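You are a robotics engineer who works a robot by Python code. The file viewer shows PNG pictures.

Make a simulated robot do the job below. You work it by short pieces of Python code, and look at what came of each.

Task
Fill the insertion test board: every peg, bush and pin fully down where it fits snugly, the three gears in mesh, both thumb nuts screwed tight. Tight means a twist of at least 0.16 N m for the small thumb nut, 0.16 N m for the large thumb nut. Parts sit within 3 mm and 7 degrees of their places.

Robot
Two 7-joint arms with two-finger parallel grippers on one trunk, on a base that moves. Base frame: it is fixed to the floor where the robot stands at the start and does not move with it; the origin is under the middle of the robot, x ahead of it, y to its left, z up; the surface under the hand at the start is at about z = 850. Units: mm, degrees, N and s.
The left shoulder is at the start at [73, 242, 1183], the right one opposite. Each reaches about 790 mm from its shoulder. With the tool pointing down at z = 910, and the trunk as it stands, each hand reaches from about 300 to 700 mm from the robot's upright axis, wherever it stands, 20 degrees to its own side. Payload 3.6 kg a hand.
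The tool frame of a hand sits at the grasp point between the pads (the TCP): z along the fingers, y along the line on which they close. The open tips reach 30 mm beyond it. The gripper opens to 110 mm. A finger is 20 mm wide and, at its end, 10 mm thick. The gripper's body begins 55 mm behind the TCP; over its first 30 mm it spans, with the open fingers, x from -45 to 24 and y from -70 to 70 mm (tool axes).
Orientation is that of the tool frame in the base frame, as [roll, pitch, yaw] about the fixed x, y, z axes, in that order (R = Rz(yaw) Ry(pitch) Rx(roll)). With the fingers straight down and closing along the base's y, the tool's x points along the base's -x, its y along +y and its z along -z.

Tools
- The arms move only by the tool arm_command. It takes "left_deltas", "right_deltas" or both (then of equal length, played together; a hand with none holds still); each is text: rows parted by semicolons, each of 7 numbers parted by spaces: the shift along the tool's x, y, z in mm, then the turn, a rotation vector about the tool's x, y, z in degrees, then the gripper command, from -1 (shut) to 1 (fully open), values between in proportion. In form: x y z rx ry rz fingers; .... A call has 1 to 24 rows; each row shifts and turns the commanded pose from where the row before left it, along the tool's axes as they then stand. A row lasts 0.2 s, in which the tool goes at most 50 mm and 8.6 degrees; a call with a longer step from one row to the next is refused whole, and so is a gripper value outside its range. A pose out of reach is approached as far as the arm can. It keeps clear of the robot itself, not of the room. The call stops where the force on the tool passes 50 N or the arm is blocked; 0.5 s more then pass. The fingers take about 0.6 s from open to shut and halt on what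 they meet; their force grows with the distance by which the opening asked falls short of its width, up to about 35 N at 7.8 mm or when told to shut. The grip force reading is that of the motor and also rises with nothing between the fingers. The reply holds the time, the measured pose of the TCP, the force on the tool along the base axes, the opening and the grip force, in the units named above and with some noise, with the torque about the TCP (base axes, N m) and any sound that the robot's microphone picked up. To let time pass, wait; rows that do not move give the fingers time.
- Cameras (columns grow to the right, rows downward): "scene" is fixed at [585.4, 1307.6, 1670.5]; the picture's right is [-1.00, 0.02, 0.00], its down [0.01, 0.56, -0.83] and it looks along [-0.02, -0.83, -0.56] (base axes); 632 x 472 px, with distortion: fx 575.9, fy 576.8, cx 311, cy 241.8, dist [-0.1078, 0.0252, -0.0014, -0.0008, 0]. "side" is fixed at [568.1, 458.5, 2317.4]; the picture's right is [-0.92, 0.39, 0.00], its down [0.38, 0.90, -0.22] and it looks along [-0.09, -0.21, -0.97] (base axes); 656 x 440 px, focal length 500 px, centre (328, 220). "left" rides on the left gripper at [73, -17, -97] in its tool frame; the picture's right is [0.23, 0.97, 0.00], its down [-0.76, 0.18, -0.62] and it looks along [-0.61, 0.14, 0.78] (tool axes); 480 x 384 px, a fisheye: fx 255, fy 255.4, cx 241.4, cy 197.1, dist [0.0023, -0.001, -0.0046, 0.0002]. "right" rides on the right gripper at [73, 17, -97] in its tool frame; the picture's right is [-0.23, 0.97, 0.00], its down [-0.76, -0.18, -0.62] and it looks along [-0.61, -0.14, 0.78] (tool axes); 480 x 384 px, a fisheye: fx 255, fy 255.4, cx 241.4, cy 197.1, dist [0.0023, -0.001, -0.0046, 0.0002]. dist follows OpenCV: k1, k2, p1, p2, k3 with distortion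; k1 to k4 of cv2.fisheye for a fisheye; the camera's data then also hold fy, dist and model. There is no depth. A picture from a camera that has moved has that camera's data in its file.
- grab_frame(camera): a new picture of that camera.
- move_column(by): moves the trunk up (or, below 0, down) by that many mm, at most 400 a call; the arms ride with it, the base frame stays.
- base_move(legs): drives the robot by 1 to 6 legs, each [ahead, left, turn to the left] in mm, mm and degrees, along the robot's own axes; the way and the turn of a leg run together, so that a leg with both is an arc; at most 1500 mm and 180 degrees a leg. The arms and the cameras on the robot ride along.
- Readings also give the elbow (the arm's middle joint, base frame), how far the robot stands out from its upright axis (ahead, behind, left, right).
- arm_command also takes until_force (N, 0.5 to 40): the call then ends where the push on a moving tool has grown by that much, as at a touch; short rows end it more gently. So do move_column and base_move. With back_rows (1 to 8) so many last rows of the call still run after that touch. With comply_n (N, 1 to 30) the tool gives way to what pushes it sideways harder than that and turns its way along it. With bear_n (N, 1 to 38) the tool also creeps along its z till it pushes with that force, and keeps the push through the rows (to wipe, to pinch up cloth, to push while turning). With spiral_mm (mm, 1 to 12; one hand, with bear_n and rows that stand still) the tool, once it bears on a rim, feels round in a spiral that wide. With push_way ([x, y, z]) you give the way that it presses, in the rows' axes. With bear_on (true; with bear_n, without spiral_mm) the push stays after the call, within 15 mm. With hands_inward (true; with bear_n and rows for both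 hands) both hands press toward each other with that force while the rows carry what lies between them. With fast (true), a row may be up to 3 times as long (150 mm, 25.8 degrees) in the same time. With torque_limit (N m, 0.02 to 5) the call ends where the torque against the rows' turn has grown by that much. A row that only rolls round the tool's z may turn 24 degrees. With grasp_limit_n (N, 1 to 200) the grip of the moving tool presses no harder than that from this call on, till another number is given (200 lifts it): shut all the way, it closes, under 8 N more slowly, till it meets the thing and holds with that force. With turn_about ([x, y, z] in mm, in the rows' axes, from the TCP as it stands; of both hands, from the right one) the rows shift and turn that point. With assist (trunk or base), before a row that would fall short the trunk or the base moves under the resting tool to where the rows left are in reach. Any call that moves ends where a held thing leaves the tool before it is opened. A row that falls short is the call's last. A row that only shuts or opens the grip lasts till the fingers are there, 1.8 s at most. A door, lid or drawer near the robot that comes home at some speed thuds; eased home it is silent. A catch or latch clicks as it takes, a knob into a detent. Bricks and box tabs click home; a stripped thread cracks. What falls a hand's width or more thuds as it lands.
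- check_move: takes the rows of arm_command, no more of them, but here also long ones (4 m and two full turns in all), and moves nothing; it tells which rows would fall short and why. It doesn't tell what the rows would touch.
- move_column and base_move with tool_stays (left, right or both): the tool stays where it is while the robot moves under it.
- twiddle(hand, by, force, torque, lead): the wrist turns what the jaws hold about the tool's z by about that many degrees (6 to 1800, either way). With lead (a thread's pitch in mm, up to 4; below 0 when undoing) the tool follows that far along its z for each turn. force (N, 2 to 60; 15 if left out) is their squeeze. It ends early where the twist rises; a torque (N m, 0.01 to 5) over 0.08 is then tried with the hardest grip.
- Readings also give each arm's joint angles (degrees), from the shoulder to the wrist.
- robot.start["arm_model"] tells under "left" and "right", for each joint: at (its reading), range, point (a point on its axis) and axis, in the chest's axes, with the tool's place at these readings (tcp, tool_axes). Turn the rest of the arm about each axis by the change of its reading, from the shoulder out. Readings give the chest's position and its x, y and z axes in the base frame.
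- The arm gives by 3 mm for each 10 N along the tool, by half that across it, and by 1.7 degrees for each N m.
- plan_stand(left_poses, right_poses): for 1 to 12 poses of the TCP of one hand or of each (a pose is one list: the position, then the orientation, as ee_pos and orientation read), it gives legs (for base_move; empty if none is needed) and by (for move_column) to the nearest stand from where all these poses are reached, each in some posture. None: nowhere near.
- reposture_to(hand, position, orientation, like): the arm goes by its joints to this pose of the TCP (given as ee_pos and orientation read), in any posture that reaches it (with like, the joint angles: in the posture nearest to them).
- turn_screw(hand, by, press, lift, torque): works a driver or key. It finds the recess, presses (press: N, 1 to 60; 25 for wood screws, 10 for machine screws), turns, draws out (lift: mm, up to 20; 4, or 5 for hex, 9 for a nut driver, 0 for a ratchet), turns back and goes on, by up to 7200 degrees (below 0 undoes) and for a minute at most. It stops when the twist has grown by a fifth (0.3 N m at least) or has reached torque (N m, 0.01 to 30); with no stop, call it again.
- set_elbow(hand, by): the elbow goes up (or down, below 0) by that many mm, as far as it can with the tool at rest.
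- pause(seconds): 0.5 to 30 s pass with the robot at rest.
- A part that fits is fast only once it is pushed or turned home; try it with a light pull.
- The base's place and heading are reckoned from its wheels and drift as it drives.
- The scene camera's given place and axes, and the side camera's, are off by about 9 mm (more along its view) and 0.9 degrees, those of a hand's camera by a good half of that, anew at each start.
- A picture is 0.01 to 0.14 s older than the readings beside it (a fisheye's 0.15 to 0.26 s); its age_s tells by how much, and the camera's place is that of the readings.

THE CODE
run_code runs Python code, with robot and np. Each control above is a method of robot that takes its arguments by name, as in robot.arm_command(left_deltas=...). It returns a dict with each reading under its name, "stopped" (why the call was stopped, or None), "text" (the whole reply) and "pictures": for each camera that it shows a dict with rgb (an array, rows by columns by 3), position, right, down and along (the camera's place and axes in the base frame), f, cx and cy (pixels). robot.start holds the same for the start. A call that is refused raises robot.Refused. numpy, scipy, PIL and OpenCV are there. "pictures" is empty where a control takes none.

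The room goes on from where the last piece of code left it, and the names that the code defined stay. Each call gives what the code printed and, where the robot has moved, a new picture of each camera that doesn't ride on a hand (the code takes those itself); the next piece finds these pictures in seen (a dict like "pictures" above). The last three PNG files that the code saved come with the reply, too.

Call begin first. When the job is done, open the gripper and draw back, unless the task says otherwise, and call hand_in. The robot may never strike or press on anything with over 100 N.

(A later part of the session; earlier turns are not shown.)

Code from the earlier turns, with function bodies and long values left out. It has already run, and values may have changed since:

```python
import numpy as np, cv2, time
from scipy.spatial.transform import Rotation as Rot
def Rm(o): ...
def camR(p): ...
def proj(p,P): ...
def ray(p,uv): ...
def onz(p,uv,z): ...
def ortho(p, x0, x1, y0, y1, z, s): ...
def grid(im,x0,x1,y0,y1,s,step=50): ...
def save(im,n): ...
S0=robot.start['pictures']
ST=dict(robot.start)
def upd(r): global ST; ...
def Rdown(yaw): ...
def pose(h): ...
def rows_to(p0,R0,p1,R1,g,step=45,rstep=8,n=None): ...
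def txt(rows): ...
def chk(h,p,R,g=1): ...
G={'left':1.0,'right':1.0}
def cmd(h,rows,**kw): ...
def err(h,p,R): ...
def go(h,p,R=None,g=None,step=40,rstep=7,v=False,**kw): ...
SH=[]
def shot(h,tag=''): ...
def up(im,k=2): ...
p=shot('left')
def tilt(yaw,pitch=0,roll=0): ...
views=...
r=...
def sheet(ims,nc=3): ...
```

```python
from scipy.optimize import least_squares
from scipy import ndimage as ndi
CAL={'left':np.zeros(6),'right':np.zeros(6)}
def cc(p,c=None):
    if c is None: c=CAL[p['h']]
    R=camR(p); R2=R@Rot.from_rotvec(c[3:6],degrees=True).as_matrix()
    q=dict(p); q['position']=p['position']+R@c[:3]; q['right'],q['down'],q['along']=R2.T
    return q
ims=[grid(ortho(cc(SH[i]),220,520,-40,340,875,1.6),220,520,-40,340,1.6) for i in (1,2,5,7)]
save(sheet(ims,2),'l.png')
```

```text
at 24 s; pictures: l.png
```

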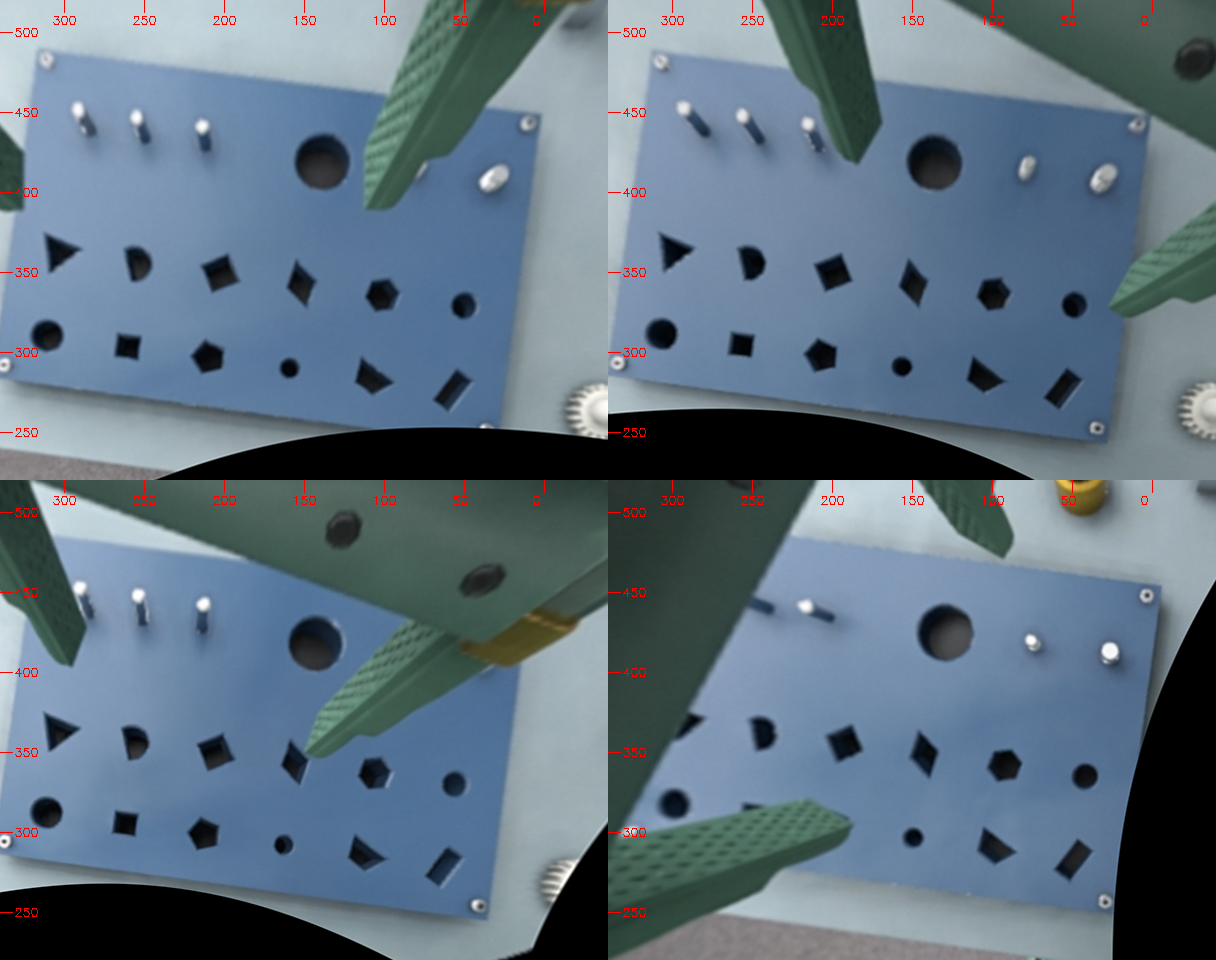

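```python
H0={'tri':(362,299),'half':(356,251),'sqL':(350,199),'dia':(343,149),'hex':(337,99),'rndM':(330,48),'rndL':(312,307),'sqS':(305,257),'pent':(299,207),'rndS':(291,156),'trap':(285,104),'rect':(277,55),'big':(419,136)}
def blob(p,xy,z,rad=22,s=4,thr=0.68,dbg=False):
    x0,x1,y0,y1=xy[0]-rad,xy[0]+rad,xy[1]-rad,xy[1]+rad
    uv=proj(p,[[xy[0]+a*rad*.75,xy[1]+b*rad*.75,z] for a in(-1,1) for b in (-1,1)])
    if uv.min()<1 or uv[:,0].max()>478 or uv[:,1].max()>382: return None
    im=ortho(p,x0,x1,y0,y1,z,s).astype(float); B=im[...,2]
    n=B.shape[0]; yy,xx=np.mgrid[:n,:B.shape[1]]; rr=np.hypot(yy-n/2,xx-n/2)/s
    ring=(rr>rad-4)&(rr<rad); bg=np.median(B[ring])
    blue=(im[...,2]>im[...,1]+10)
    if blue[ring].mean()<0.8 or bg<70: return None
    m=B<thr*bg; lab,k=ndi.label(m)
    if k==0: return None
    sz=ndi.sum(m,lab,range(1,k+1)); j=np.argmax(sz)+1; m=ndi.binary_fill_holes(lab==j)
    if m[0].any() or m[-1].any() or m[:,0].any() or m[:,-1].any(): return None
    d=ndi.binary_dilation(m,iterations=int(2.5*s))&~ndi.binary_dilation(m,iterations=int(1.2*s))
    if blue[d].mean()<0.97: return None
    r,c=ndi.center_of_mass(m); P=np.array([x1-(r+.5)/s,y1-(c+.5)/s,z])
    return P,m.sum()/s/s,m,im
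def detect(shots,H,z):
    obs=[]
    for p in shots:
        q=cc(p)
        for k,xy in H.items():
            b=blob(q,xy,z,rad=30 if k=='big' else 23)
            if b is not None and b[1]>50: obs.append((p['i'],k,proj(q,b[0])[0],b[1]))
    return obs
def ba(obs,H,z,h='left'):
    ks=list(H)
    def f(x):
        out=[];Q={i:cc(SH[i],x[:6]) for i in set(o[0] for o in obs)}
        for i,k,uv,a in obs:
            j=ks.index(k); out.append(proj(Q[i],[x[7+2*j],x[8+2*j],x[6]])[0]-uv)
        return np.concatenate(out)
    x0=np.r_[CAL[h],z,np.array([H[k] for k in ks],float).ravel()]
    s=least_squares(f,x0,loss='soft_l1',f_scale=0.3)
    res=f(s.x).reshape(-1,2); cov=np.linalg.pinv(s.jac.T@s.jac)*np.mean(res**2)
    return s.x,res,np.sqrt(np.diag(cov))
H=dict(H0); ZB=875
for it in range(3):
    obs=detect(SH,H,ZB); x,res,sd=ba(obs,H,ZB); CAL['left']=x[:6]; ZB=x[6]; H={k:x[7+2*j:9+2*j] for j,k in enumerate(H)}
    print(len(obs),x[:7].round(2),sd[:9].round(2),np.sqrt((res**2).mean()))
for k in H: print(k,H[k].round(2),np.round([o[3] for o in obs if o[1]==k]))
for i in range(len(SH)):
    m=[j for j,o in enumerate(obs) if o[0]==i]; print(i,len(m),res[m].mean(0).round(2),res[m].std(0).round(2))
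```

```text
87 [ 1.2800e+00  2.5000e+00 -8.4200e+00 -7.4000e-01 -1.6000e-01 -1.1000e-01
  8.6901e+02] [0.54 0.85 0.61 0.13 0.11 0.09 0.76 0.35 0.33] 0.4079670423312575
93 [ 9.0000e-01  3.0500e+00 -8.3800e+00 -6.4000e-01 -1.0000e-01 -7.0000e-02
  8.6942e+02] [0.53 0.82 0.62 0.12 0.1  0.08 0.78 0.33 0.33] 0.4251771324515929
93 [ 9.000e-01  3.040e+00 -8.360e+00 -6.400e-01 -1.000e-01 -7.000e-02
  8.694e+02] [0.53 0.81 0.62 0.12 0.1  0.08 0.77 0.33 0.33] 0.42411555642064847
tri [368.57 310.29] [310. 310. 298. 312. 286. 317. 306.]
half [361.34 257.98] [316. 316. 314. 307. 290. 314. 313. 314.]
sqL [354.48 203.8 ] [366. 376. 385. 368. 336. 374. 391. 375. 373.]
dia [347.41 150.46] [303. 311. 318. 291. 261. 295. 322. 323. 312.]
hex [340.25  97.02] [338. 344. 353. 338. 338. 361. 356. 342.]
rndM [333.06  43.  ] [214. 218. 230. 205. 226. 219.]
rndL [313.59 317.74] [340. 352. 346. 342. 356. 349. 342.]
sqS [306.4  264.63] [229. 242. 236. 220. 232. 234. 228.]
pent [299.01 211.67] [324. 329. 316. 320. 334. 322.]
rndS [291.74 158.19] [134. 143. 126. 109. 131. 142. 138. 136.]
trap [285.33 104.19] [310. 315. 302. 319. 309.]
rect [277.46  50.89] [305. 317. 290. 324. 297.]
big [428.42 136.4 ] [1060. 1061. 1077. 1040. 1043. 1094. 1100. 1077.]
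0 9 [ 0.44 -0.09] [0.17 0.1 ]
1 13 [-0.03  0.43] [0.18 0.15]
2 13 [-0.1  -0.22] [0.16 0.09]
3 8 [0.52 0.87] [0.21 0.34]
4 7 [-0.11 -0.48] [0.36 0.51]
5 13 [ 0.08 -0.11] [0.12 0.13]
6 8 [-0.18 -0.32] [0.19 0.13]
7 9 [0.15 0.59] [0.11 0.3 ]
8 13 [-0.7  -0.07] [0.11 0.1 ]
at 24 s; pictures: none, as the robot has not moved
```

```python
def ba2(obs,H,z,h='left',sp=0.4,sr=0.1,spx=0.15):
    ks=list(H); ids=sorted(set(o[0] for o in obs)); n=7+2*len(ks)
    by={i:[o for o in obs if o[0]==i] for i in ids}
    def f(x):
        out=[]
        for a,i in enumerate(ids):
            d=x[n+6*a:n+6*a+6]; q=cc(SH[i],x[:6]+d)
            P=np.array([[x[7+2*ks.index(o[1])],x[8+2*ks.index(o[1])],x[6]] for o in by[i]])
            out.append(((proj(q,P)-np.array([o[2] for o in by[i]]))/spx).ravel())
        D=x[n:].reshape(-1,6); out.append((D/np.array([sp]*3+[sr]*3)).ravel())
        out.append(x[:6]/np.array([4,4,6,.6,.6,.6]))
        return np.concatenate(out)
    x0=np.r_[CAL[h],z,np.array([H[k] for k in ks],float).ravel(),np.zeros(6*len(ids))]
    s=least_squares(f,x0,loss='soft_l1',f_scale=1.5)
    cov=np.linalg.pinv(s.jac.T@s.jac)
    return s.x[:n],s.x[n:].reshape(-1,6),f(s.x)[:2*len(obs)]*spx,np.sqrt(np.diag(cov))[:n]
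np.set_printoptions(suppress=True,linewidth=160)
for sp,sr in [(0.4,0.1),(0.1,0.15),(0.8,0.03)]:
    x,D,res,sd=ba2(obs,H,ZB,sp=sp,sr=sr); print(x[:9].round(2),sd[:9].round(2),res.std()); print(D.round(2))
for p in SH:
    Rc=camR(p); print((p['tR'].T@(p['position']-p['tp'])).round(2), Rot.from_matrix(p['tR'].T@Rc).as_rotvec(degrees=True).round(2))
```

```text
[ -1.23   3.29  -6.65  -0.37   0.26   0.22 867.8  368.95 310.62] [0.66 1.55 2.11 0.08 0.15 0.19 2.45 0.59 0.55] 0.0673126332910875
[[ 0.05  0.2  -0.41  0.01 -0.03  0.06]
 [ 0.    0.22  0.2  -0.04 -0.06 -0.01]
 [-0.02 -0.4   0.24  0.05 -0.02 -0.05]
 [ 0.28  0.25  0.11 -0.13  0.07  0.09]
 [-0.08 -0.23  0.14  0.05  0.02  0.05]
 [ 0.16  0.02 -1.03 -0.01  0.05  0.01]
 [-0.1  -0.29 -0.1   0.1   0.03 -0.09]
 [ 0.18  0.07  0.49 -0.02  0.03  0.01]
 [-0.66  0.13 -0.12 -0.03 -0.07 -0.07]]
[ -0.36   3.18  -6.82  -0.35   0.04   0.34 866.91 369.52 311.  ] [0.53 1.62 2.08 0.09 0.14 0.17 2.54 0.55 0.4 ] 0.08814252286073933
[[ 0.    0.06 -0.08 -0.05 -0.04  0.05]
 [ 0.01  0.    0.06 -0.12 -0.05 -0.  ]
 [ 0.   -0.07  0.07  0.15 -0.09 -0.09]
 [ 0.01 -0.02  0.07 -0.17  0.13  0.13]
 [-0.01 -0.01  0.04  0.11  0.1   0.11]
 [ 0.05  0.03 -0.43  0.02  0.07  0.03]
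 [-0.03 -0.01 -0.02  0.17 -0.01 -0.11]
 [ 0.01 -0.    0.05 -0.01  0.05  0.  ]
 [-0.04  0.02 -0.03 -0.11 -0.17 -0.11]]
[ -1.07   2.66  -5.9   -0.39   0.24   0.27 867.08 368.98 310.7 ] [0.82 1.95 2.75 0.06 0.18 0.21 3.15 0.73 0.81] 0.07381340195322995
[[ 0.06  0.16 -0.52  0.   -0.02  0.03]
 [-0.25  0.39  0.27 -0.   -0.02  0.01]
 [-0.13 -0.75  0.12  0.    0.   -0.02]
 [ 0.6   0.64  0.11 -0.01 -0.    0.02]
 [-0.09 -0.55  0.2   0.   -0.    0.01]
 [ 0.3   0.07 -1.09 -0.    0.01  0.  ]
 [-0.05 -0.65 -0.13  0.01  0.01 -0.04]
 [ 0.43  0.27  0.7  -0.    0.   -0.  ]
 [-1.14  0.4   0.03 -0.    0.   -0.02]]
[ 73.3  -17.23 -96.13] [-32.38 -25.64  73.62]
[ 73.13 -15.8  -96.13] [-32.43 -25.67  73.78]
[ 74.03 -16.38 -97.  ] [-32.52 -25.91  73.76]
[ 74.09 -17.57 -97.16] [-32.23 -25.75  73.92]
[ 74.6  -17.87 -96.46] [-32.48 -25.77  73.56]
[ 73.68 -17.02 -94.79] [-32.44 -25.89  73.75]
[ 71.79 -16.2  -96.95] [-32.51 -25.69  73.9 ]
[ 72.74 -17.42 -97.27] [-32.62 -25.92  73.74]
[ 73.97 -14.74 -97.08] [-32.6  -25.97  73.78]
at 24 s; pictures: none, as the robot has not moved
```

```python
MP={'left':np.array([73,-17,-97.]),'right':np.array([73,17,-97.])}
MR={h:None for h in MP}
for h in MP:
    p=S0[h]; Rt=Rm(robot.start[h+'_orientation']); MR[h]=Rt.T@camR(p)
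    a=-MP[h]/np.linalg.norm(MP[h]); print(MR[h].T.round(4),a.round(4))
MR['left']=Rot.from_matrix([p['tR'].T@camR(p) for p in SH]).mean().as_matrix()
USE='tool'
def cc(p,c=None):
    h=p['h']
    if c is None: c=CAL[h]
    if USE=='tool': R=p['tR']@MR[h]; P=p['tp']+p['tR']@MP[h]
    else: R=camR(p); P=p['position']
    R2=R@Rot.from_rotvec(c[3:6],degrees=True).as_matrix()
    q=dict(p); q['position']=P+R@c[:3]; q['right'],q['down'],q['along']=R2.T
    return q
for USE in ['tool','cam']:
    x,res,sd=ba(obs,H,ZB); print(USE,x[:9].round(2),sd[:9].round(2),np.sqrt((res**2).mean()))
    x,D,res,sd=ba2(obs,H,ZB); print(x[:9].round(2),sd[:9].round(2),res.std()); print(D.round(2))
for i in range(3):
    r=upd(robot.pause(seconds=0.5)); p=robot.grab_frame(camera='left')['pictures']['left']; print(r['left_ee_pos'],r['left_orientation'],p['position'],p['along'],r['chest position'],r['left_joint angles'])
```

```text
[[ 0.2297  0.9733 -0.0008]
 [-0.7621  0.1794 -0.6221]
 [-0.6053  0.1435  0.7829]] [-0.5955  0.1387  0.7913]
[[-0.2269  0.9739 -0.0021]
 [-0.7611 -0.1787 -0.6236]
 [-0.6077 -0.1399  0.7818]] [-0.5955 -0.1387  0.7913]
tool [ -2.87   4.11  -9.72  -0.62   0.42   0.38 871.47 369.39 309.5 ] [0.58 0.85 0.68 0.13 0.12 0.09 0.75 0.42 0.48] 0.41995596641752114
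[ -2.4    3.19  -7.1   -0.4    0.34   0.28 868.59 369.26 309.21] [0.65 1.86 2.45 0.07 0.15 0.19 2.98 0.61 0.55] 0.06878044055702794
[[-0.34 -0.22 -0.3   0.14 -0.03 -0.1 ]
 [ 0.26 -0.01  0.59  0.01  0.02  0.02]
 [ 0.09 -0.08  0.24 -0.02 -0.04 -0.03]
 [-0.09  0.5  -0.2  -0.01 -0.06  0.18]
 [ 0.03 -0.18 -0.01  0.03  0.11 -0.05]
 [-0.33 -0.72  0.3   0.02 -0.03 -0.02]
 [ 0.15  0.01  0.07  0.01  0.03  0.03]
 [ 0.01  0.15 -0.16 -0.09 -0.   -0.  ]
 [ 0.13  0.57 -0.52 -0.1   0.02  0.02]]
cam [  0.9    3.04  -8.36  -0.64  -0.1   -0.07 869.4  368.57 310.29] [0.53 0.81 0.62 0.12 0.1  0.08 0.77 0.33 0.33] 0.4241154106075563
[ -1.23   3.29  -6.65  -0.37   0.26   0.22 867.8  368.95 310.62] [0.66 1.55 2.11 0.08 0.15 0.19 2.45 0.59 0.55] 0.0673126332910875
[[ 0.05  0.2  -0.41  0.01 -0.03  0.06]
 [ 0.    0.22  0.2  -0.04 -0.06 -0.01]
 [-0.02 -0.4   0.24  0.05 -0.02 -0.05]
 [ 0.28  0.25  0.11 -0.13  0.07  0.09]
 [-0.08 -0.23  0.14  0.05  0.02  0.05]
 [ 0.16  0.02 -1.03 -0.01  0.05  0.01]
 [-0.1  -0.29 -0.1   0.1   0.03 -0.09]
 [ 0.18  0.07  0.49 -0.02  0.03  0.01]
 [-0.66  0.13 -0.12 -0.03 -0.07 -0.07]]
[379.1, 180.1, 1029.9] [180.0, -15.0, 179.8] [ 332.9  165.5 1142.8] [ 0.3861  0.1387 -0.912 ] [52.7, 0.5, 1187.7] [112.9, 45.1, -101.6, 117.6, 147.3, -108.4, 104.8]
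[379.1, 180.1, 1029.8] [180.0, -15.0, 179.8] [ 332.9  165.5 1142.8] [ 0.386   0.1388 -0.912 ] [52.7, 0.6, 1187.7] [112.9, 45.1, -101.6, 117.6, 147.3, -108.4, 104.8]
[379.1, 180.1, 1029.8] [180.0, -15.0, 179.8] [ 332.9  165.5 1142.8] [ 0.386   0.1387 -0.9121] [52.7, 0.6, 1187.7] [112.9, 45.1, -101.6, 117.6, 147.3, -108.4, 104.8]
at 26 s; pictures: scene, side
```

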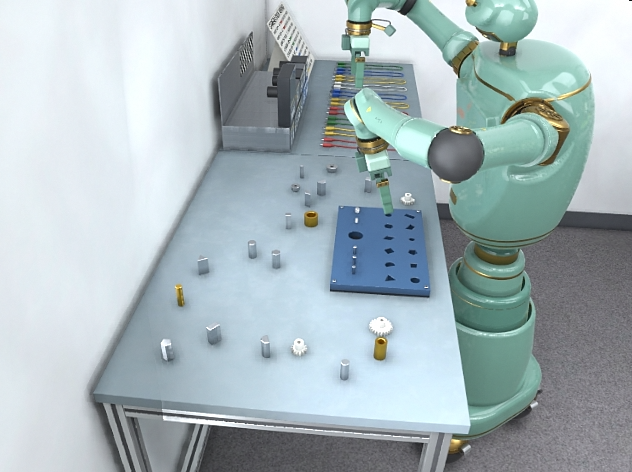

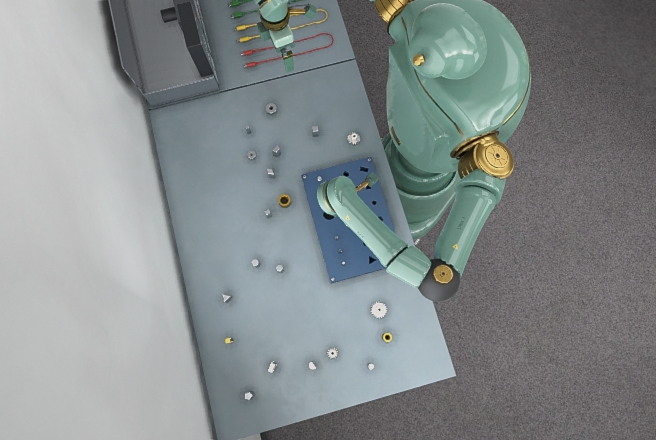

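```python
def cc(p,c=None):
    h=p['h']
    if c is None: c=CAL[h]
    R1=p['tR']@MR[h]; P1=p['tp']+p['tR']@MP[h]; R0=camR(p); P0=p['position']
    R=R0@Rot.from_rotvec(0.5*Rot.from_matrix(R0.T@R1).as_rotvec()).as_matrix(); P=(P0+P1)/2
    R2=R@Rot.from_rotvec(c[3:6],degrees=True).as_matrix()
    q=dict(p); q['position']=P+R@c[:3]; q['right'],q['down'],q['along']=R2.T
    return q
x,D,res,sd=ba2(obs,H,ZB,sp=0.35,sr=0.07); print(x[:9].round(2),sd[:9].round(2),res.std()); print(D.round(2))
CAL['left']=x[:6]; ZB=x[6]; H={k:x[7+2*j:9+2*j] for j,k in enumerate(H)}
print('cam in tool',MP['left']+MR['left']@x[:3])
tiles=[]
for k in H:
    acc=[]
    for o in obs:
        if o[1]==k:
            q=cc(SH[o[0]],CAL['left']+D[o[0]]); acc.append(ortho(q,H[k][0]-22.5,H[k][0]+22.5,H[k][1]-22.5,H[k][1]+22.5,ZB,6))
    t=np.median(acc,0).astype(np.uint8); t=np.ascontiguousarray(t); cv2.putText(t,k,(4,16),0,.6,(255,255,0),1); tiles.append(t)
save(sheet(tiles,5),'l.png')
for k in H: print(k,H[k].round(2))
```

```text
[ -1.74   3.92  -7.94  -0.38   0.29   0.24 869.26 369.08 310.04] [0.57 1.39 1.85 0.07 0.13 0.15 2.2  0.49 0.45] 0.0676810396351697
[[-0.14 -0.04 -0.37  0.05 -0.02 -0.01]
 [ 0.11  0.13  0.39 -0.02 -0.01  0.01]
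 [-0.05 -0.23  0.25  0.01 -0.03 -0.04]
 [ 0.13  0.44  0.01 -0.05 -0.    0.12]
 [ 0.03 -0.25  0.08  0.04  0.05  0.  ]
 [-0.04 -0.29 -0.26  0.02  0.01 -0.  ]
 [ 0.04 -0.17  0.01  0.04  0.03 -0.02]
 [ 0.1   0.2   0.18 -0.05  0.01  0.  ]
 [-0.21  0.3  -0.34 -0.03 -0.02 -0.02]]
cam in tool [  74.43733333  -19.11970176 -105.65225712]
Traceback (most recent call last):
  File "code10", line 20, in <module>
    save(sheet(tiles,5),'l.png')
         ~~~~~^^^^^^^^^
  File "code5", line 12, in sheet
    return np.vstack([np.hstack(ims[i:i+nc]) for i in range(0,len(ims),nc)])
           ~~~~~~~~~^^^^^^^^^^^^^^^^^^^^^^^^^^^^^^^^^^^^^^^^^^^^^^^^^^^^^^^^
ValueError: all the input array dimensions except for the concatenation axis must match exactly, but along dimension 1, the array at index 0 has size 1350 and the array at index 2 has size 1349
at 26 s; pictures: none, as the robot has not moved
```

```python
def ortho(p,x0,x1,y0,y1,z,s):
    xs=x1-(np.arange(int(round((x1-x0)*s)))+.5)/s; ys=y1-(np.arange(int(round((y1-y0)*s)))+.5)/s
    X,Y=np.meshgrid(xs,ys,indexing='ij'); uv=proj(p,np.c_[X.ravel(),Y.ravel(),np.full(X.size,z)]).astype(np.float32)
    return cv2.remap(p['rgb'],uv[:,0].reshape(X.shape),uv[:,1].reshape(X.shape),cv2.INTER_CUBIC)
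def lab(t,k,col=(255,255,0)):
    t=np.ascontiguousarray(t).copy(); cv2.putText(t,str(k),(4,16),0,.6,col,1); return t
tiles=[];HT={}
for k in H:
    acc=[]
    for o in obs:
        if o[1]==k:
            q=cc(SH[o[0]],CAL['left']+D[o[0]]); acc.append(ortho(q,H[k][0]-22.5,H[k][0]+22.5,H[k][1]-22.5,H[k][1]+22.5,ZB,6))
    HT[k]=np.median(acc,0); tiles.append(lab(HT[k].astype(np.uint8),k))
save(sheet(tiles,5),'l.png')
for k in H: print(k,H[k].round(2))
```

```text
tri [369.08 310.04]
half [361.65 257.39]
sqL [354.62 202.92]
dia [347.44 149.53]
hex [340.17  96.1 ]
rndM [332.86  42.53]
rndL [313.69 317.62]
sqS [306.42 264.11]
pent [299.1  210.64]
rndS [291.82 157.1 ]
trap [285.21 103.27]
rect [277.35  50.23]
big [428.28 135.49]
at 26 s; pictures: l.png
```

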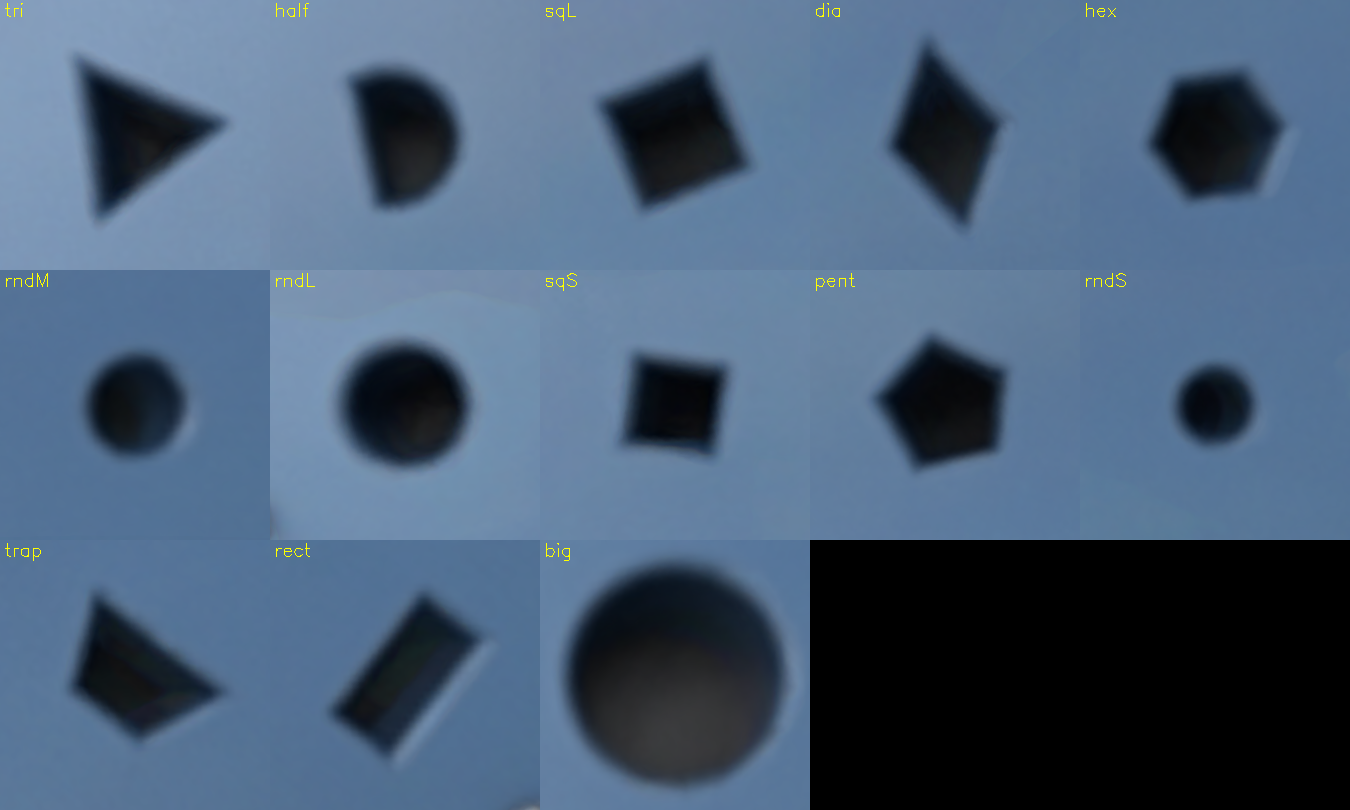

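```python
def shape(kind,d):
    if kind in('tri','pent','hex'):
        n={'tri':3,'pent':5,'hex':6}[kind]; a=np.arange(n)*2*np.pi/n+np.pi/n   # a flat faces +x; d=circumradius
        return d[0]*np.c_[np.cos(a),np.sin(a)]
    if kind=='rnd': a=np.arange(48)*2*np.pi/48; return d[0]/2*np.c_[np.cos(a),np.sin(a)]
    if kind=='sq': return d[0]/2*np.array([[1,-1],[1,1],[-1,1],[-1,-1.]])
    if kind=='rect': return np.array([[1,-1],[1,1],[-1,1],[-1,-1.]])*np.array(d[:2])/2   # long along x
    if kind=='dia': return np.array([[d[0]/2,0],[0,d[1]/2],[-d[0]/2,0],[0,-d[1]/2]])
    if kind=='trap': return np.array([[d[2]/2,-d[0]/2],[d[2]/2,d[0]/2],[-d[2]/2,d[1]/2],[-d[2]/2,-d[1]/2]])  # long side faces +x
    if kind=='half':  # circle dia d0, flat at x=+d1 ; origin = circle centre
        a0=np.arccos(d[1]/(d[0]/2)); a=np.linspace(a0,2*np.pi-a0,30); return d[0]/2*np.c_[np.cos(a),np.sin(a)]
def R2(a): a=np.radians(a); return np.array([[np.cos(a),-np.sin(a)],[np.sin(a),np.cos(a)]])
def sdist(poly,P):
    e=np.roll(poly,-1,0)-poly; n=np.c_[e[:,1],-e[:,0]]; n/=np.linalg.norm(n,axis=1)[:,None]
    return (P@n.T-(poly*n).sum(1)).max(1)
KIND={'tri':'tri','half':'half','sqL':'sq','dia':'dia','hex':'hex','rndM':'rnd','rndL':'rnd','sqS':'sq','pent':'pent','rndS':'rnd','trap':'trap','rect':'rect','big':'rnd'}
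INI={'tri':(98,[15]),'half':(103,[24,3]),'sqL':(24,[19]),'dia':(12,[32,19]),'hex':(8,[11.5]),'rndM':(0,[17]),'rndL':(0,[21]),'sqS':(-8,[15]),'pent':(-95,[12]),'rndS':(0,[13]),'trap':(-38,[27,14,15]),'rect':(-38,[25,13]),'big':(0,[37])}
from skimage import measure
```

```text
Traceback (most recent call last):
  File "code12", line 19, in <module>
    from skimage import measure
ModuleNotFoundError: No module named 'skimage'
at 26 s; pictures: none, as the robot has not moved
```

```python
HF={};tiles=[]
for k in H:
    B=HT[k][...,2].astype(np.float32); B4=cv2.resize(B,None,fx=3,fy=3,interpolation=cv2.INTER_LINEAR)
    bg=np.median(np.r_[B[:8].ravel(),B[-8:].ravel()]); m=(B4<0.5*(bg+45)).astype(np.uint8)
    c=max(cv2.findContours(m,cv2.RETR_EXTERNAL,cv2.CHAIN_APPROX_NONE)[0],key=len)[:,0,:].astype(float)
    P=np.c_[H[k][0]+22.5-(c[:,1]+.5)/18,H[k][1]+22.5-(c[:,0]+.5)/18]
    kd=KIND[k]
    f=lambda x: sdist(shape(kd,x[3:])@R2(x[2]).T+x[:2],P)
    s=least_squares(f,np.r_[H[k],INI[k][0],INI[k][1]],loss='soft_l1',f_scale=0.15)
    if kd=='rnd': s.x[2]=0
    HF[k]=s.x; print(k,s.x.round(2),np.std(s.fun).round(2))
    t=np.ascontiguousarray(HT[k].astype(np.uint8)); pl=shape(kd,s.x[3:])@R2(s.x[2]).T+s.x[:2]
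    cv2.polylines(t,[np.round(np.c_[(H[k][1]+22.5-pl[:,1])*6-.5,(H[k][0]+22.5-pl[:,0])*6-.5]).astype(np.int32)],True,(255,0,0),1); tiles.append(lab(t,k))
save(sheet(tiles,5),'l.png')
p=SH[5]; im=up(p['rgb'],3).copy()
for c,col in((CAL['left'],(255,0,0)),(np.zeros(6),(255,255,0))):
    q=cc(p,c)
    for sy in(-1,1):
        pts=np.array([[10,sy*55.1,-30],[10,sy*55.1,30],[-10,sy*55.1,30],[-10,sy*55.1,-30],[-10,sy*55.1,30],[10,sy*55.1,30],[10,sy*65.1,30]])
        uv=proj(q,p['tp']+pts@p['tR'].T); cv2.polylines(im,[np.round((uv+.5)*3-.5).astype(np.int32)],False,col,1)
save(im[250:800],'r.png')
```

```text
tri [369.05 310.04  97.09  15.15] 0.1
code12:12: RuntimeWarning: invalid value encountered in arccos
  a0=np.arccos(d[1]/(d[0]/2)); a=np.linspace(a0,2*np.pi-a0,30); return d[0]/2*np.c_[np.cos(a),np.sin(a)]
half [361.08 259.81 101.83  22.61   4.42] 0.08
sqL [354.63 202.92  22.22  19.05] 0.12
dia [347.45 149.55  11.85  31.19  18.9 ] 0.1
hex [340.11  96.06   7.22  11.38] 0.18
rndM [332.85  42.54   0.    16.31] 0.2
rndL [313.67 317.6    0.    20.75] 0.16
sqS [306.41 264.14  -8.12  14.93] 0.19
pent [299.07 210.6  -95.88  11.55] 0.11
rndS [291.82 157.12   0.    12.72] 0.06
trap [284.6  103.76 -37.69  26.73  13.98  14.84] 0.1
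rect [277.37  50.25 -37.88  24.97  11.88] 0.1
big [428.28 135.51   0.    36.38] 0.17
at 26 s; pictures: l.png, r.png
```

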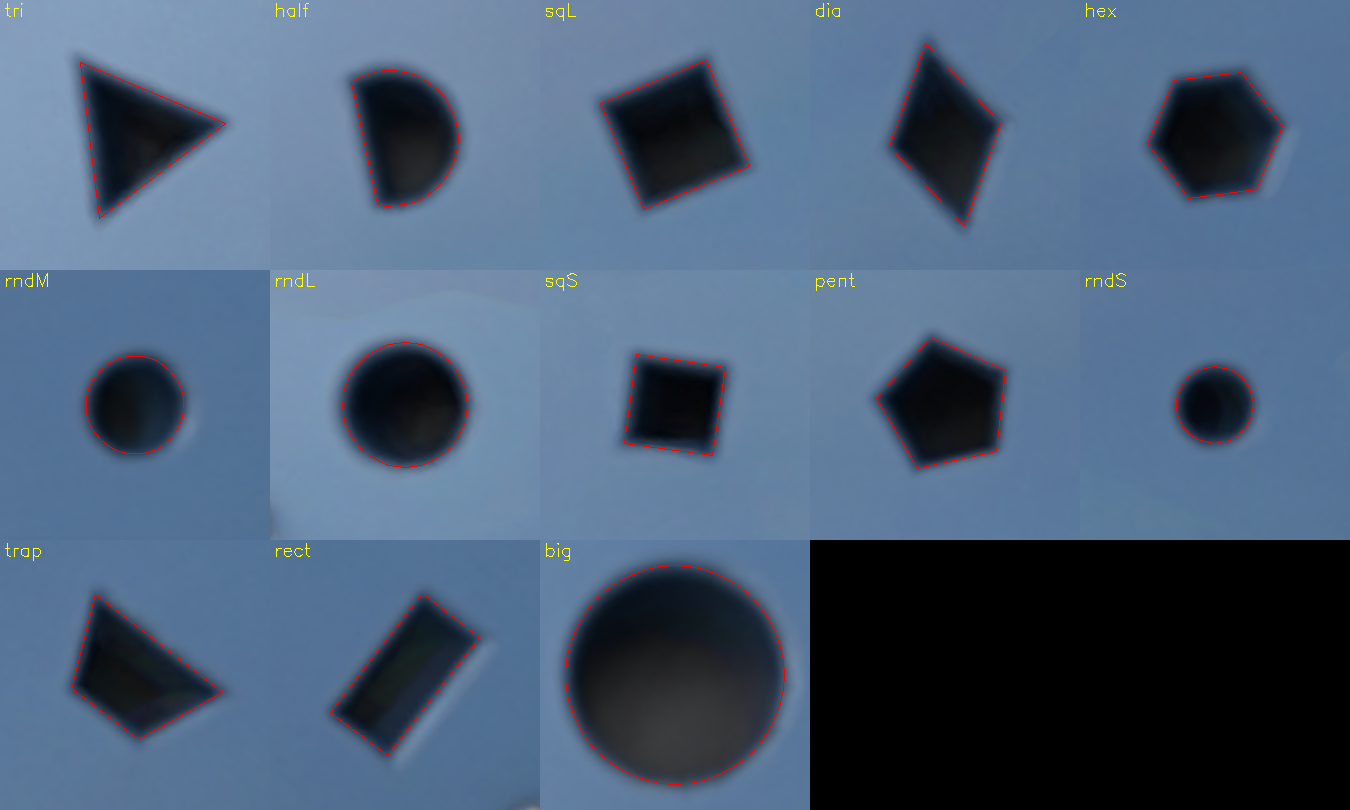

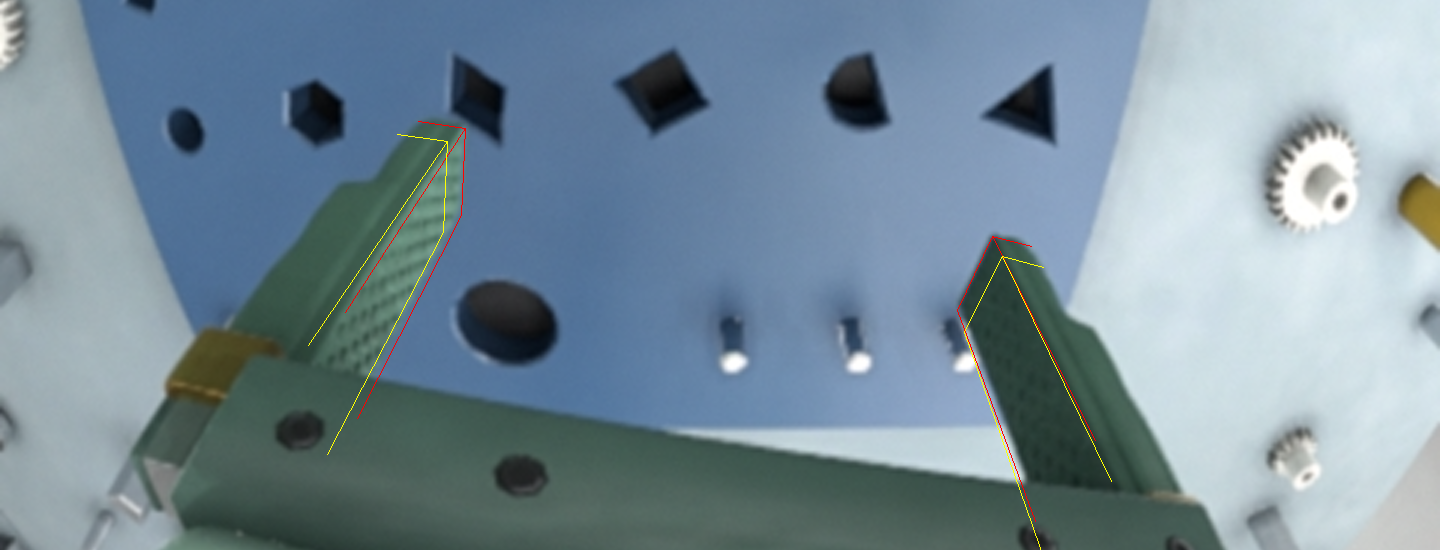

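```python
for P in [[[838,520,890],[838,520,980]],[[835,358,890],[835,358,980]],[[800,243,890],[800,243,980]],[[750,478,890],[750,478,980]],[[690,182,890]],[[645,518,890]],[[560,-225,890]],[[460,-265,880]],[[265,-65,890]]]:
    for yaw in (0,):
        r=robot.plan_stand(left_poses=[list(p)+[180,0,180+yaw] for p in P]); print(P[0],yaw,r['text'])
r=robot.plan_stand(left_poses=[[838,520,890,180,0,180],[835,358,890,180,0,180],[800,243,890,180,0,180],[750,478,890,180,0,180],[500,400,900,180,0,180]]); print(r['text'])
print(robot.start['text'])
```

```text
[838, 520, 890] 0 legs: [[150.0, 375.0, 0.0], [0.0, 0.0, -30.0]]
by: 0.0
[835, 358, 890] 0 legs: [[75.0, 300.0, 0.0], [0.0, 0.0, -60.0]]
by: 0.0
[800, 243, 890] 0 legs: [[75.0, 150.0, 0.0], [0.0, 0.0, -60.0]]
by: 0.0
[750, 478, 890] 0 legs: [[150.0, 300.0, 0.0], [0.0, 0.0, -15.0]]
by: 0.0
[690, 182, 890] 0 legs: [[75.0, 0.0, 0.0], [0.0, 0.0, -30.0]]
by: 0.0
[645, 518, 890] 0 legs: [[75.0, 150.0, 0.0], [0.0, 0.0, -15.0]]
by: 0.0
[560, -225, 890] 0 legs: [[0.0, 0.0, -60.0]]
by: 0.0
[460, -265, 880] 0 legs: [[-75.0, -150.0, 0.0], [0.0, 0.0, -15.0]]
by: -100.0
[265, -65, 890] 0 legs: []
by: 100.0
legs: [[150.0, 375.0, 0.0], [0.0, 0.0, -30.0]]
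by: 0.0
clock: 0.0
left_ee_pos: [458.4, 337.0, 1200.2]
left_orientation: [-180.0, 0.1, 179.9]
left_force: [0.0, -0.2, 0.7]
left_moment: [0.04, 0.03, 0.0]
left_finger_gap: 110.2
left_finger_force: 0.1
left_joint angles: [134.8, 57.4, -100.9, 95.5, 163.8, -137.6, 91.9]
left_elbow: [231.7, 487.3, 1294.4]
right_ee_pos: [402.7, -89.6, 1153.6]
right_orientation: [-179.9, 0.0, -180.0]
right_force: [0.2, -0.3, -0.1]
right_moment: [0.0, -0.01, 0.02]
right_finger_gap: 110.0
right_finger_force: 0.0
right_joint angles: [130.0, 28.9, -96.5, 109.3, -96.2, 109.1, -136.4]
right_elbow: [317.0, -364.5, 1328.3]
trunk travel left (down, up): [-299.0, 464.0]
robot x, y, heading: [2.4, 2.2, 0.2]
stands out: [509.0, 270.0, 559.0, 428.0]
chest position: [53.9, 0.2, 1186.1]
chest axes: [[0.9889, 0.0, -0.1486], [0.0, 1.0, -0.0001], [0.1486, 0.0001, 0.9889]]
at 26 s; pictures: scene, side
```

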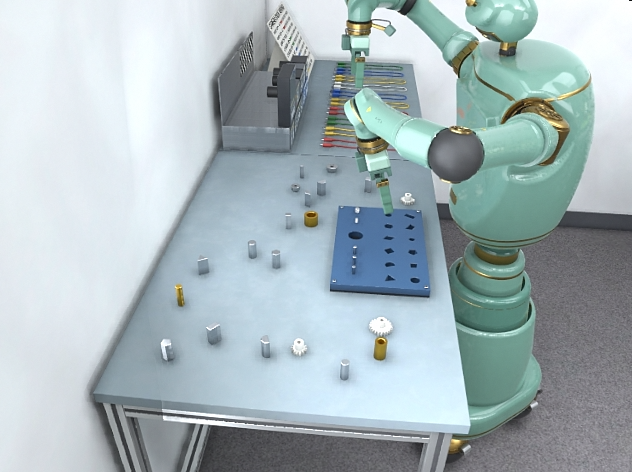

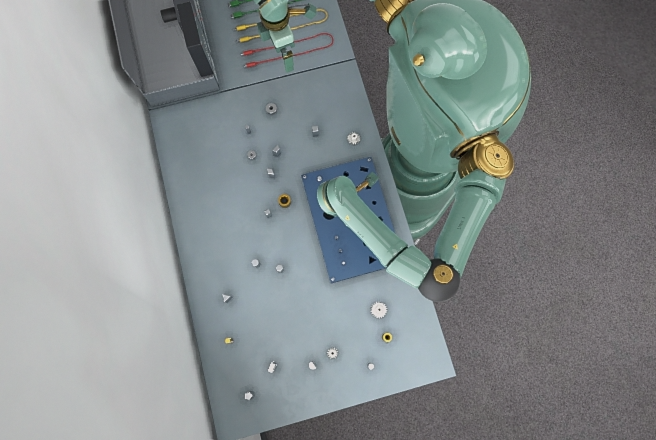

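```python
PT={'hex':[627,226],'rndL':[687,182],'bushL':[537,38],'sqS':[597,55],'gearL':[405,450],'bushS':[415,530],'rndM':[490,585],'gearS':[577,510],'half':[645,518],'rect':[750,478],'pent':[838,523],'pin':[835,360],'tri':[800,243],'dia':[541,-58],'trap':[500,-115],'nutS':[575,-135],'rndS':[556,-217],'nutL':[463,-260],'sqL':[365,-128],'gearM':[262,-62]}
def crop(p,P,rad=40,k=6,q=None):
    if q is None: q=cc(p)
    uv=proj(q,P)[0]; u0,v0=int(round(uv[0]))-rad,int(round(uv[1]))-rad
    im=cv2.copyMakeBorder(p['rgb'],200,200,200,200,cv2.BORDER_CONSTANT)[v0+200:v0+200+2*rad,u0+200:u0+200+2*rad]
    return np.ascontiguousarray(up(im,k)),(u0,v0,k)
def visit(h,P,R,tag=''):
    c=chk(h,P,R)['text']
    if 'every row' not in c: print(P,c[:200]); return None
    go(h,P,R); return shot(h,tag)
go('left',[450,200,1000],tilt(0))
a=[visit('left',P,R) for P,R in [([540,60,965],tilt(-30)),([600,90,965],tilt(-60)),([610,200,965],tilt(0)),([650,225,965],tilt(-40)),([640,210,965],tilt(50))]]
a=[p for p in a if p]
save(sheet([p['rgb'] for p in a]),'l.png')
save(sheet([crop(p,[*PT[k],870],36,5)[0] for k,ps in (('bushL',a[:2]),('sqS',a[:2]),('hex',a[2:]),('rndL',a[2:])) for p in ps],4),'r.png')
```

```text
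go err (array([-3.1,  0.2,  0. ]), array([-0.1, -0. , -0.1])) 
go err (array([ 4.2, -2.3,  0.6]), array([-0.17,  0.1 , -0.1 ])) 
go err (array([ 0.3,  3.5, -1.3]), array([ 0.06, -0.31,  0.1 ]))
at 40 s; pictures: scene, side, l.png, r.png
```

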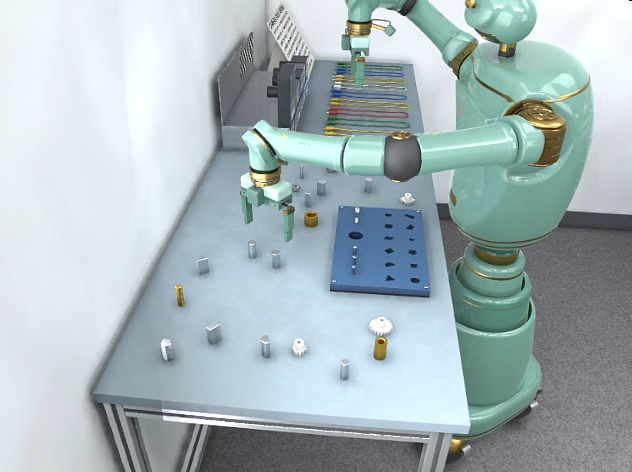

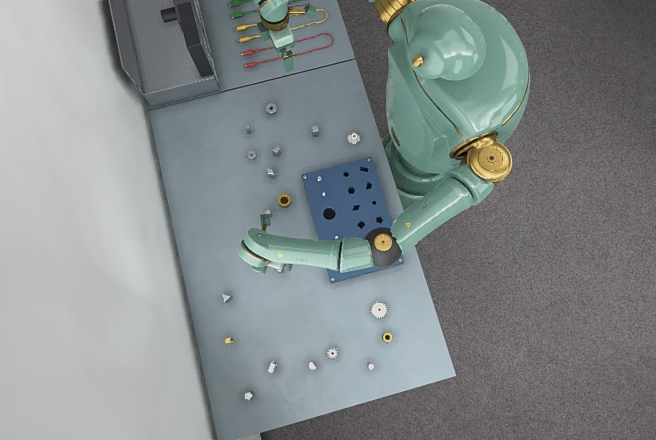

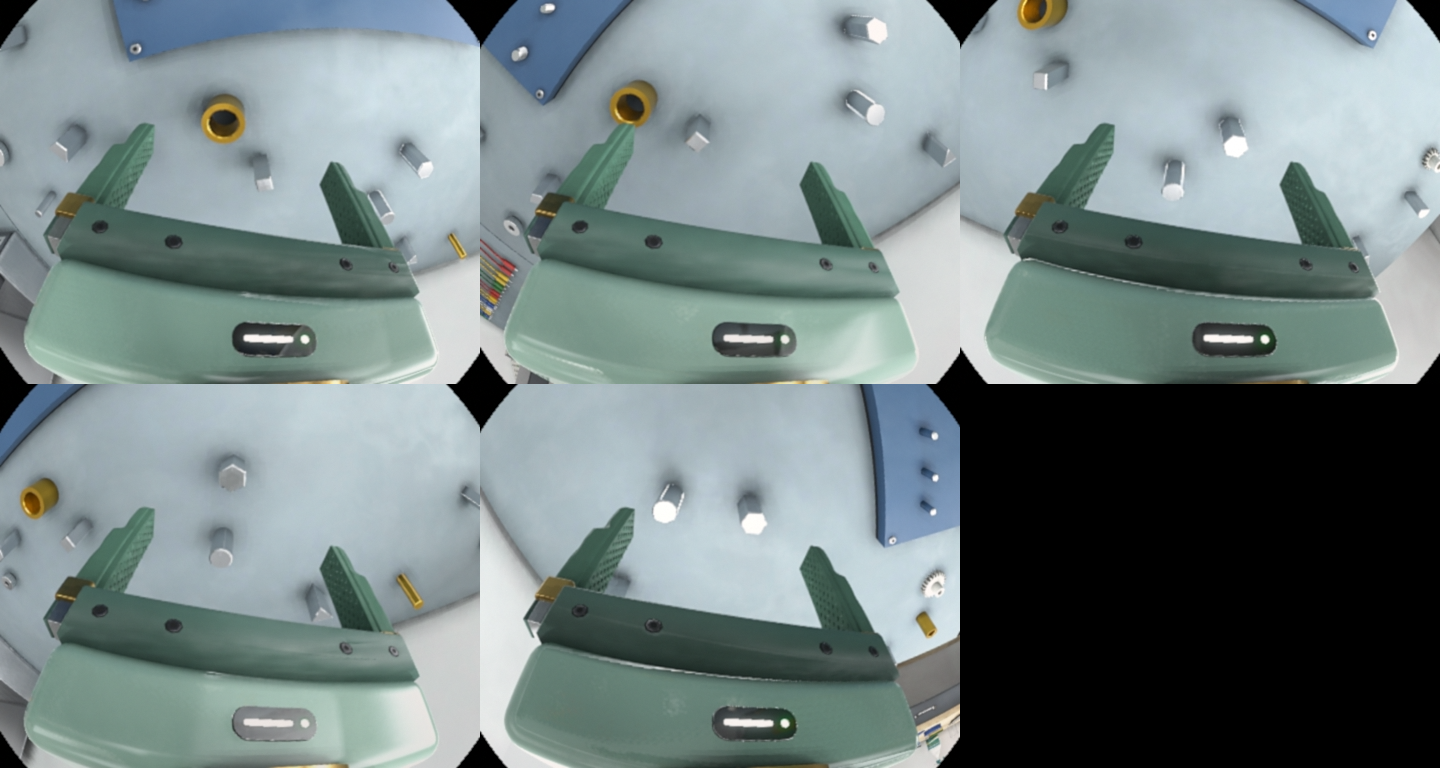

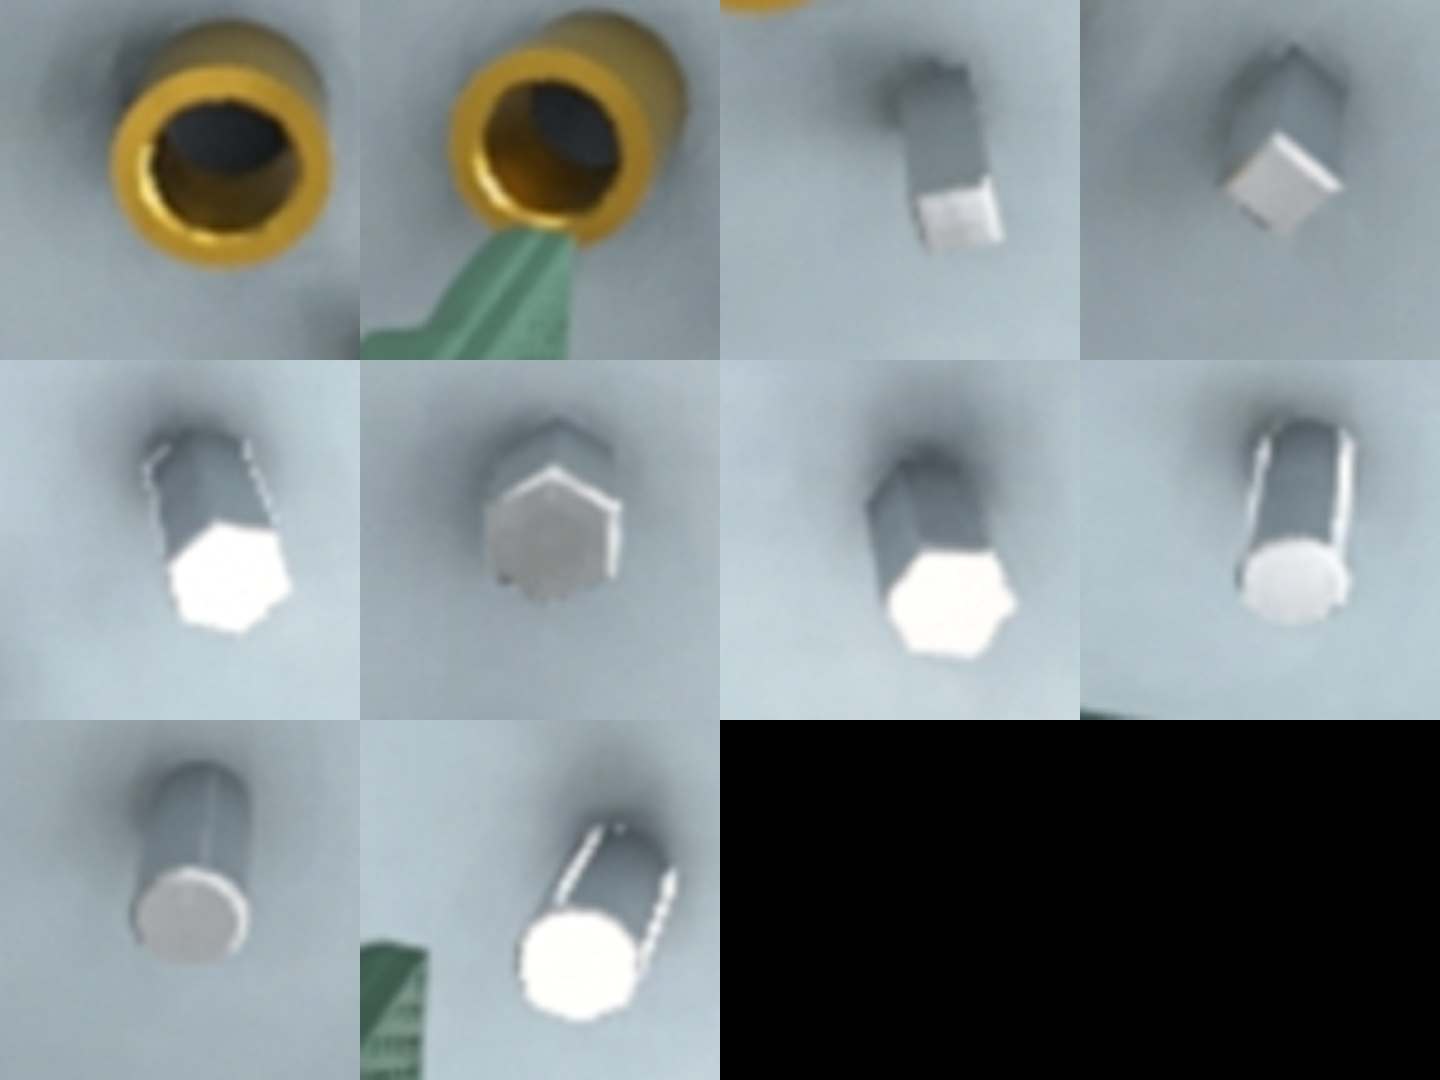

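```python
CM={}
def sync(h):
    upd(robot.pause(seconds=0.5)); CM[h]=pose(h)
def integ(h,rows):
    p,R=CM[h]; p=p.copy()
    for r in rows: p=p+R@np.array(r[:3]); R=R@Rot.from_rotvec(r[3:6],degrees=True).as_matrix()
    CM[h]=(p,R)
def cmd(h,rows,**kw):
    r=None
    for i in range(0,len(rows),24):
        r=upd(robot.arm_command(**{h+'_deltas':txt(rows[i:i+24])},**kw)); integ(h,rows[i:i+24]); G[h]=rows[min(i+23,len(rows)-1)][6]
        if r['stopped']: print('STOPPED:',r['stopped']); break
    if r['stopped'] or any(k in kw for k in('bear_n','comply_n')): CM[h]=pose(h)
    return r
def go(h,p,R=None,g=None,step=40,rstep=7,v=False,**kw):
    p0,R0=CM[h]; p=np.array(p,float)
    if R is None: R=R0
    if g is None: g=G[h]
    r=cmd(h,rows_to(p0,R0,p,R,g,step,rstep),**kw)
    e=err(h,p,R)
    if v or (not r['stopped'] and (np.linalg.norm(e[0])>5 or np.linalg.norm(e[1])>1.5)): print('go err',e)
    return r
sync('left'); L='left'
for P,R in [([560,320,965],tilt(0)),([560,320,960],tilt(0)),([560,320,955],tilt(0)),([560,320,950],tilt(0)),([500,320,960],tilt(-40)),([560,330,960],tilt(0)),([560,330,910],tilt(0))]:
    go(L,P,R,g=-1); e=err(L,P,R); upd(robot.pause(seconds=1)); print(e,err(L,P,R))
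pc=shot(L,'closed')
r=go(L,[560,330,870],step=2,until_force=2); print(r['text'])
r=upd(robot.pause(seconds=1)); print(r['left_ee_pos'],r['left_mean force'])
pt=shot(L,'touch'); print(cc(pt)['position'],pt['tp'])
go(L,[560,330,960],v=True)
save(up(pc['rgb'],3),'l.png')
```

```text
(array([ 0.8, -0.5,  2.5]), array([0.2, 0.3, 0. ])) (array([ 0.7, -0.4,  2.5]), array([ 0.2,  0.2, -0.1]))
(array([ 0.5, -1. ,  1.7]), array([ 0.2,  0.2, -0.1])) (array([ 0. , -0.9,  1.9]), array([ 0.2,  0.2, -0.1]))
(array([ 0.4, -1.6,  2.1]), array([ 0.2,  0.2, -0.1])) (array([ 0.5, -1.8,  1.9]), array([ 0.2,  0.2, -0.1]))
(array([-0.1, -0.6,  1. ]), array([ 0.1,  0.2, -0.1])) (array([ 0.9, -0.4,  1.1]), array([ 0.2,  0.2, -0.1]))
(array([1.2, 0.7, 1.1]), array([0.33, 0.24, 0.2 ])) (array([1.1, 0.6, 1. ]), array([0.27, 0.17, 0.  ]))
(array([ 0.6, -1.9,  0.8]), array([ 0.2, -0. ,  0.3])) (array([ 0.3, -2. ,  1.3]), array([ 0.2, -0. ,  0.3]))
(array([-0.8, -2.2,  0.6]), array([ 0.2, -0. ,  0.4])) (array([ 0.3, -3.9,  1.7]), array([ 0.2, -0. ,  0.3]))
STOPPED: stopped in row 17 (left hand): the force on the tool changed by as much as was asked; the commanded pose now lies on the row's line, as far along as the tool got
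clock: 59.8
left_ee_pos: [558.9, 330.5, 880.2]
left_orientation: [-179.9, 0.1, 179.7]
left_force: [1.6, 0.0, 1.2]
left_moment: [-0.01, 0.0, 0.0]
left_finger_gap: 0.0
left_finger_force: 25.8
left_joint angles: [84.9, 47.2, -88.6, 77.3, 111.4, -95.1, 59.1]
left_elbow: [300.3, 448.7, 1125.8]
right_ee_pos: [397.6, -260.7, 1158.2]
right_orientation: [-179.9, 0.0, -180.0]
right_force: [-0.3, -0.3, 0.6]
right_moment: [0.01, -0.01, 0.0]
right_finger_gap: 110.0
right_finger_force: 0.0
right_joint angles: [140.3, 57.0, -107.4, 116.7, -102.6, 119.0, -162.5]
right_elbow: [225.4, -485.5, 1303.8]
left joints allow a turn about the tool's z of: [230.0, -120.0]
trunk travel left (down, up): [-297.0, 466.0]
robot x, y, heading: [2.4, 2.2, 0.2]
stands out: [617.0, 270.0, 515.0, 559.0]
chest position: [55.9, -0.9, 1184.3]
chest axes: [[0.9886, 0.0, -0.1506], [0.0001, 1.0, 0.0001], [0.1506, -0.0001, 0.9886]]
stopped in row 17 (left hand): the force on the tool changed by as much as was asked; the commanded pose now lies on the row's line, as far along as the tool got
[558.9, 330.5, 880.2] [1.58, -0.19, 1.65]
[484.30967235 312.53365592 985.8056606 ] [558.9 330.5 880.2]
go err (array([-1.7, -0.6,  1.1]), array([0., 0., 0.]))
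at 62 s; pictures: scene, side, l.png
```

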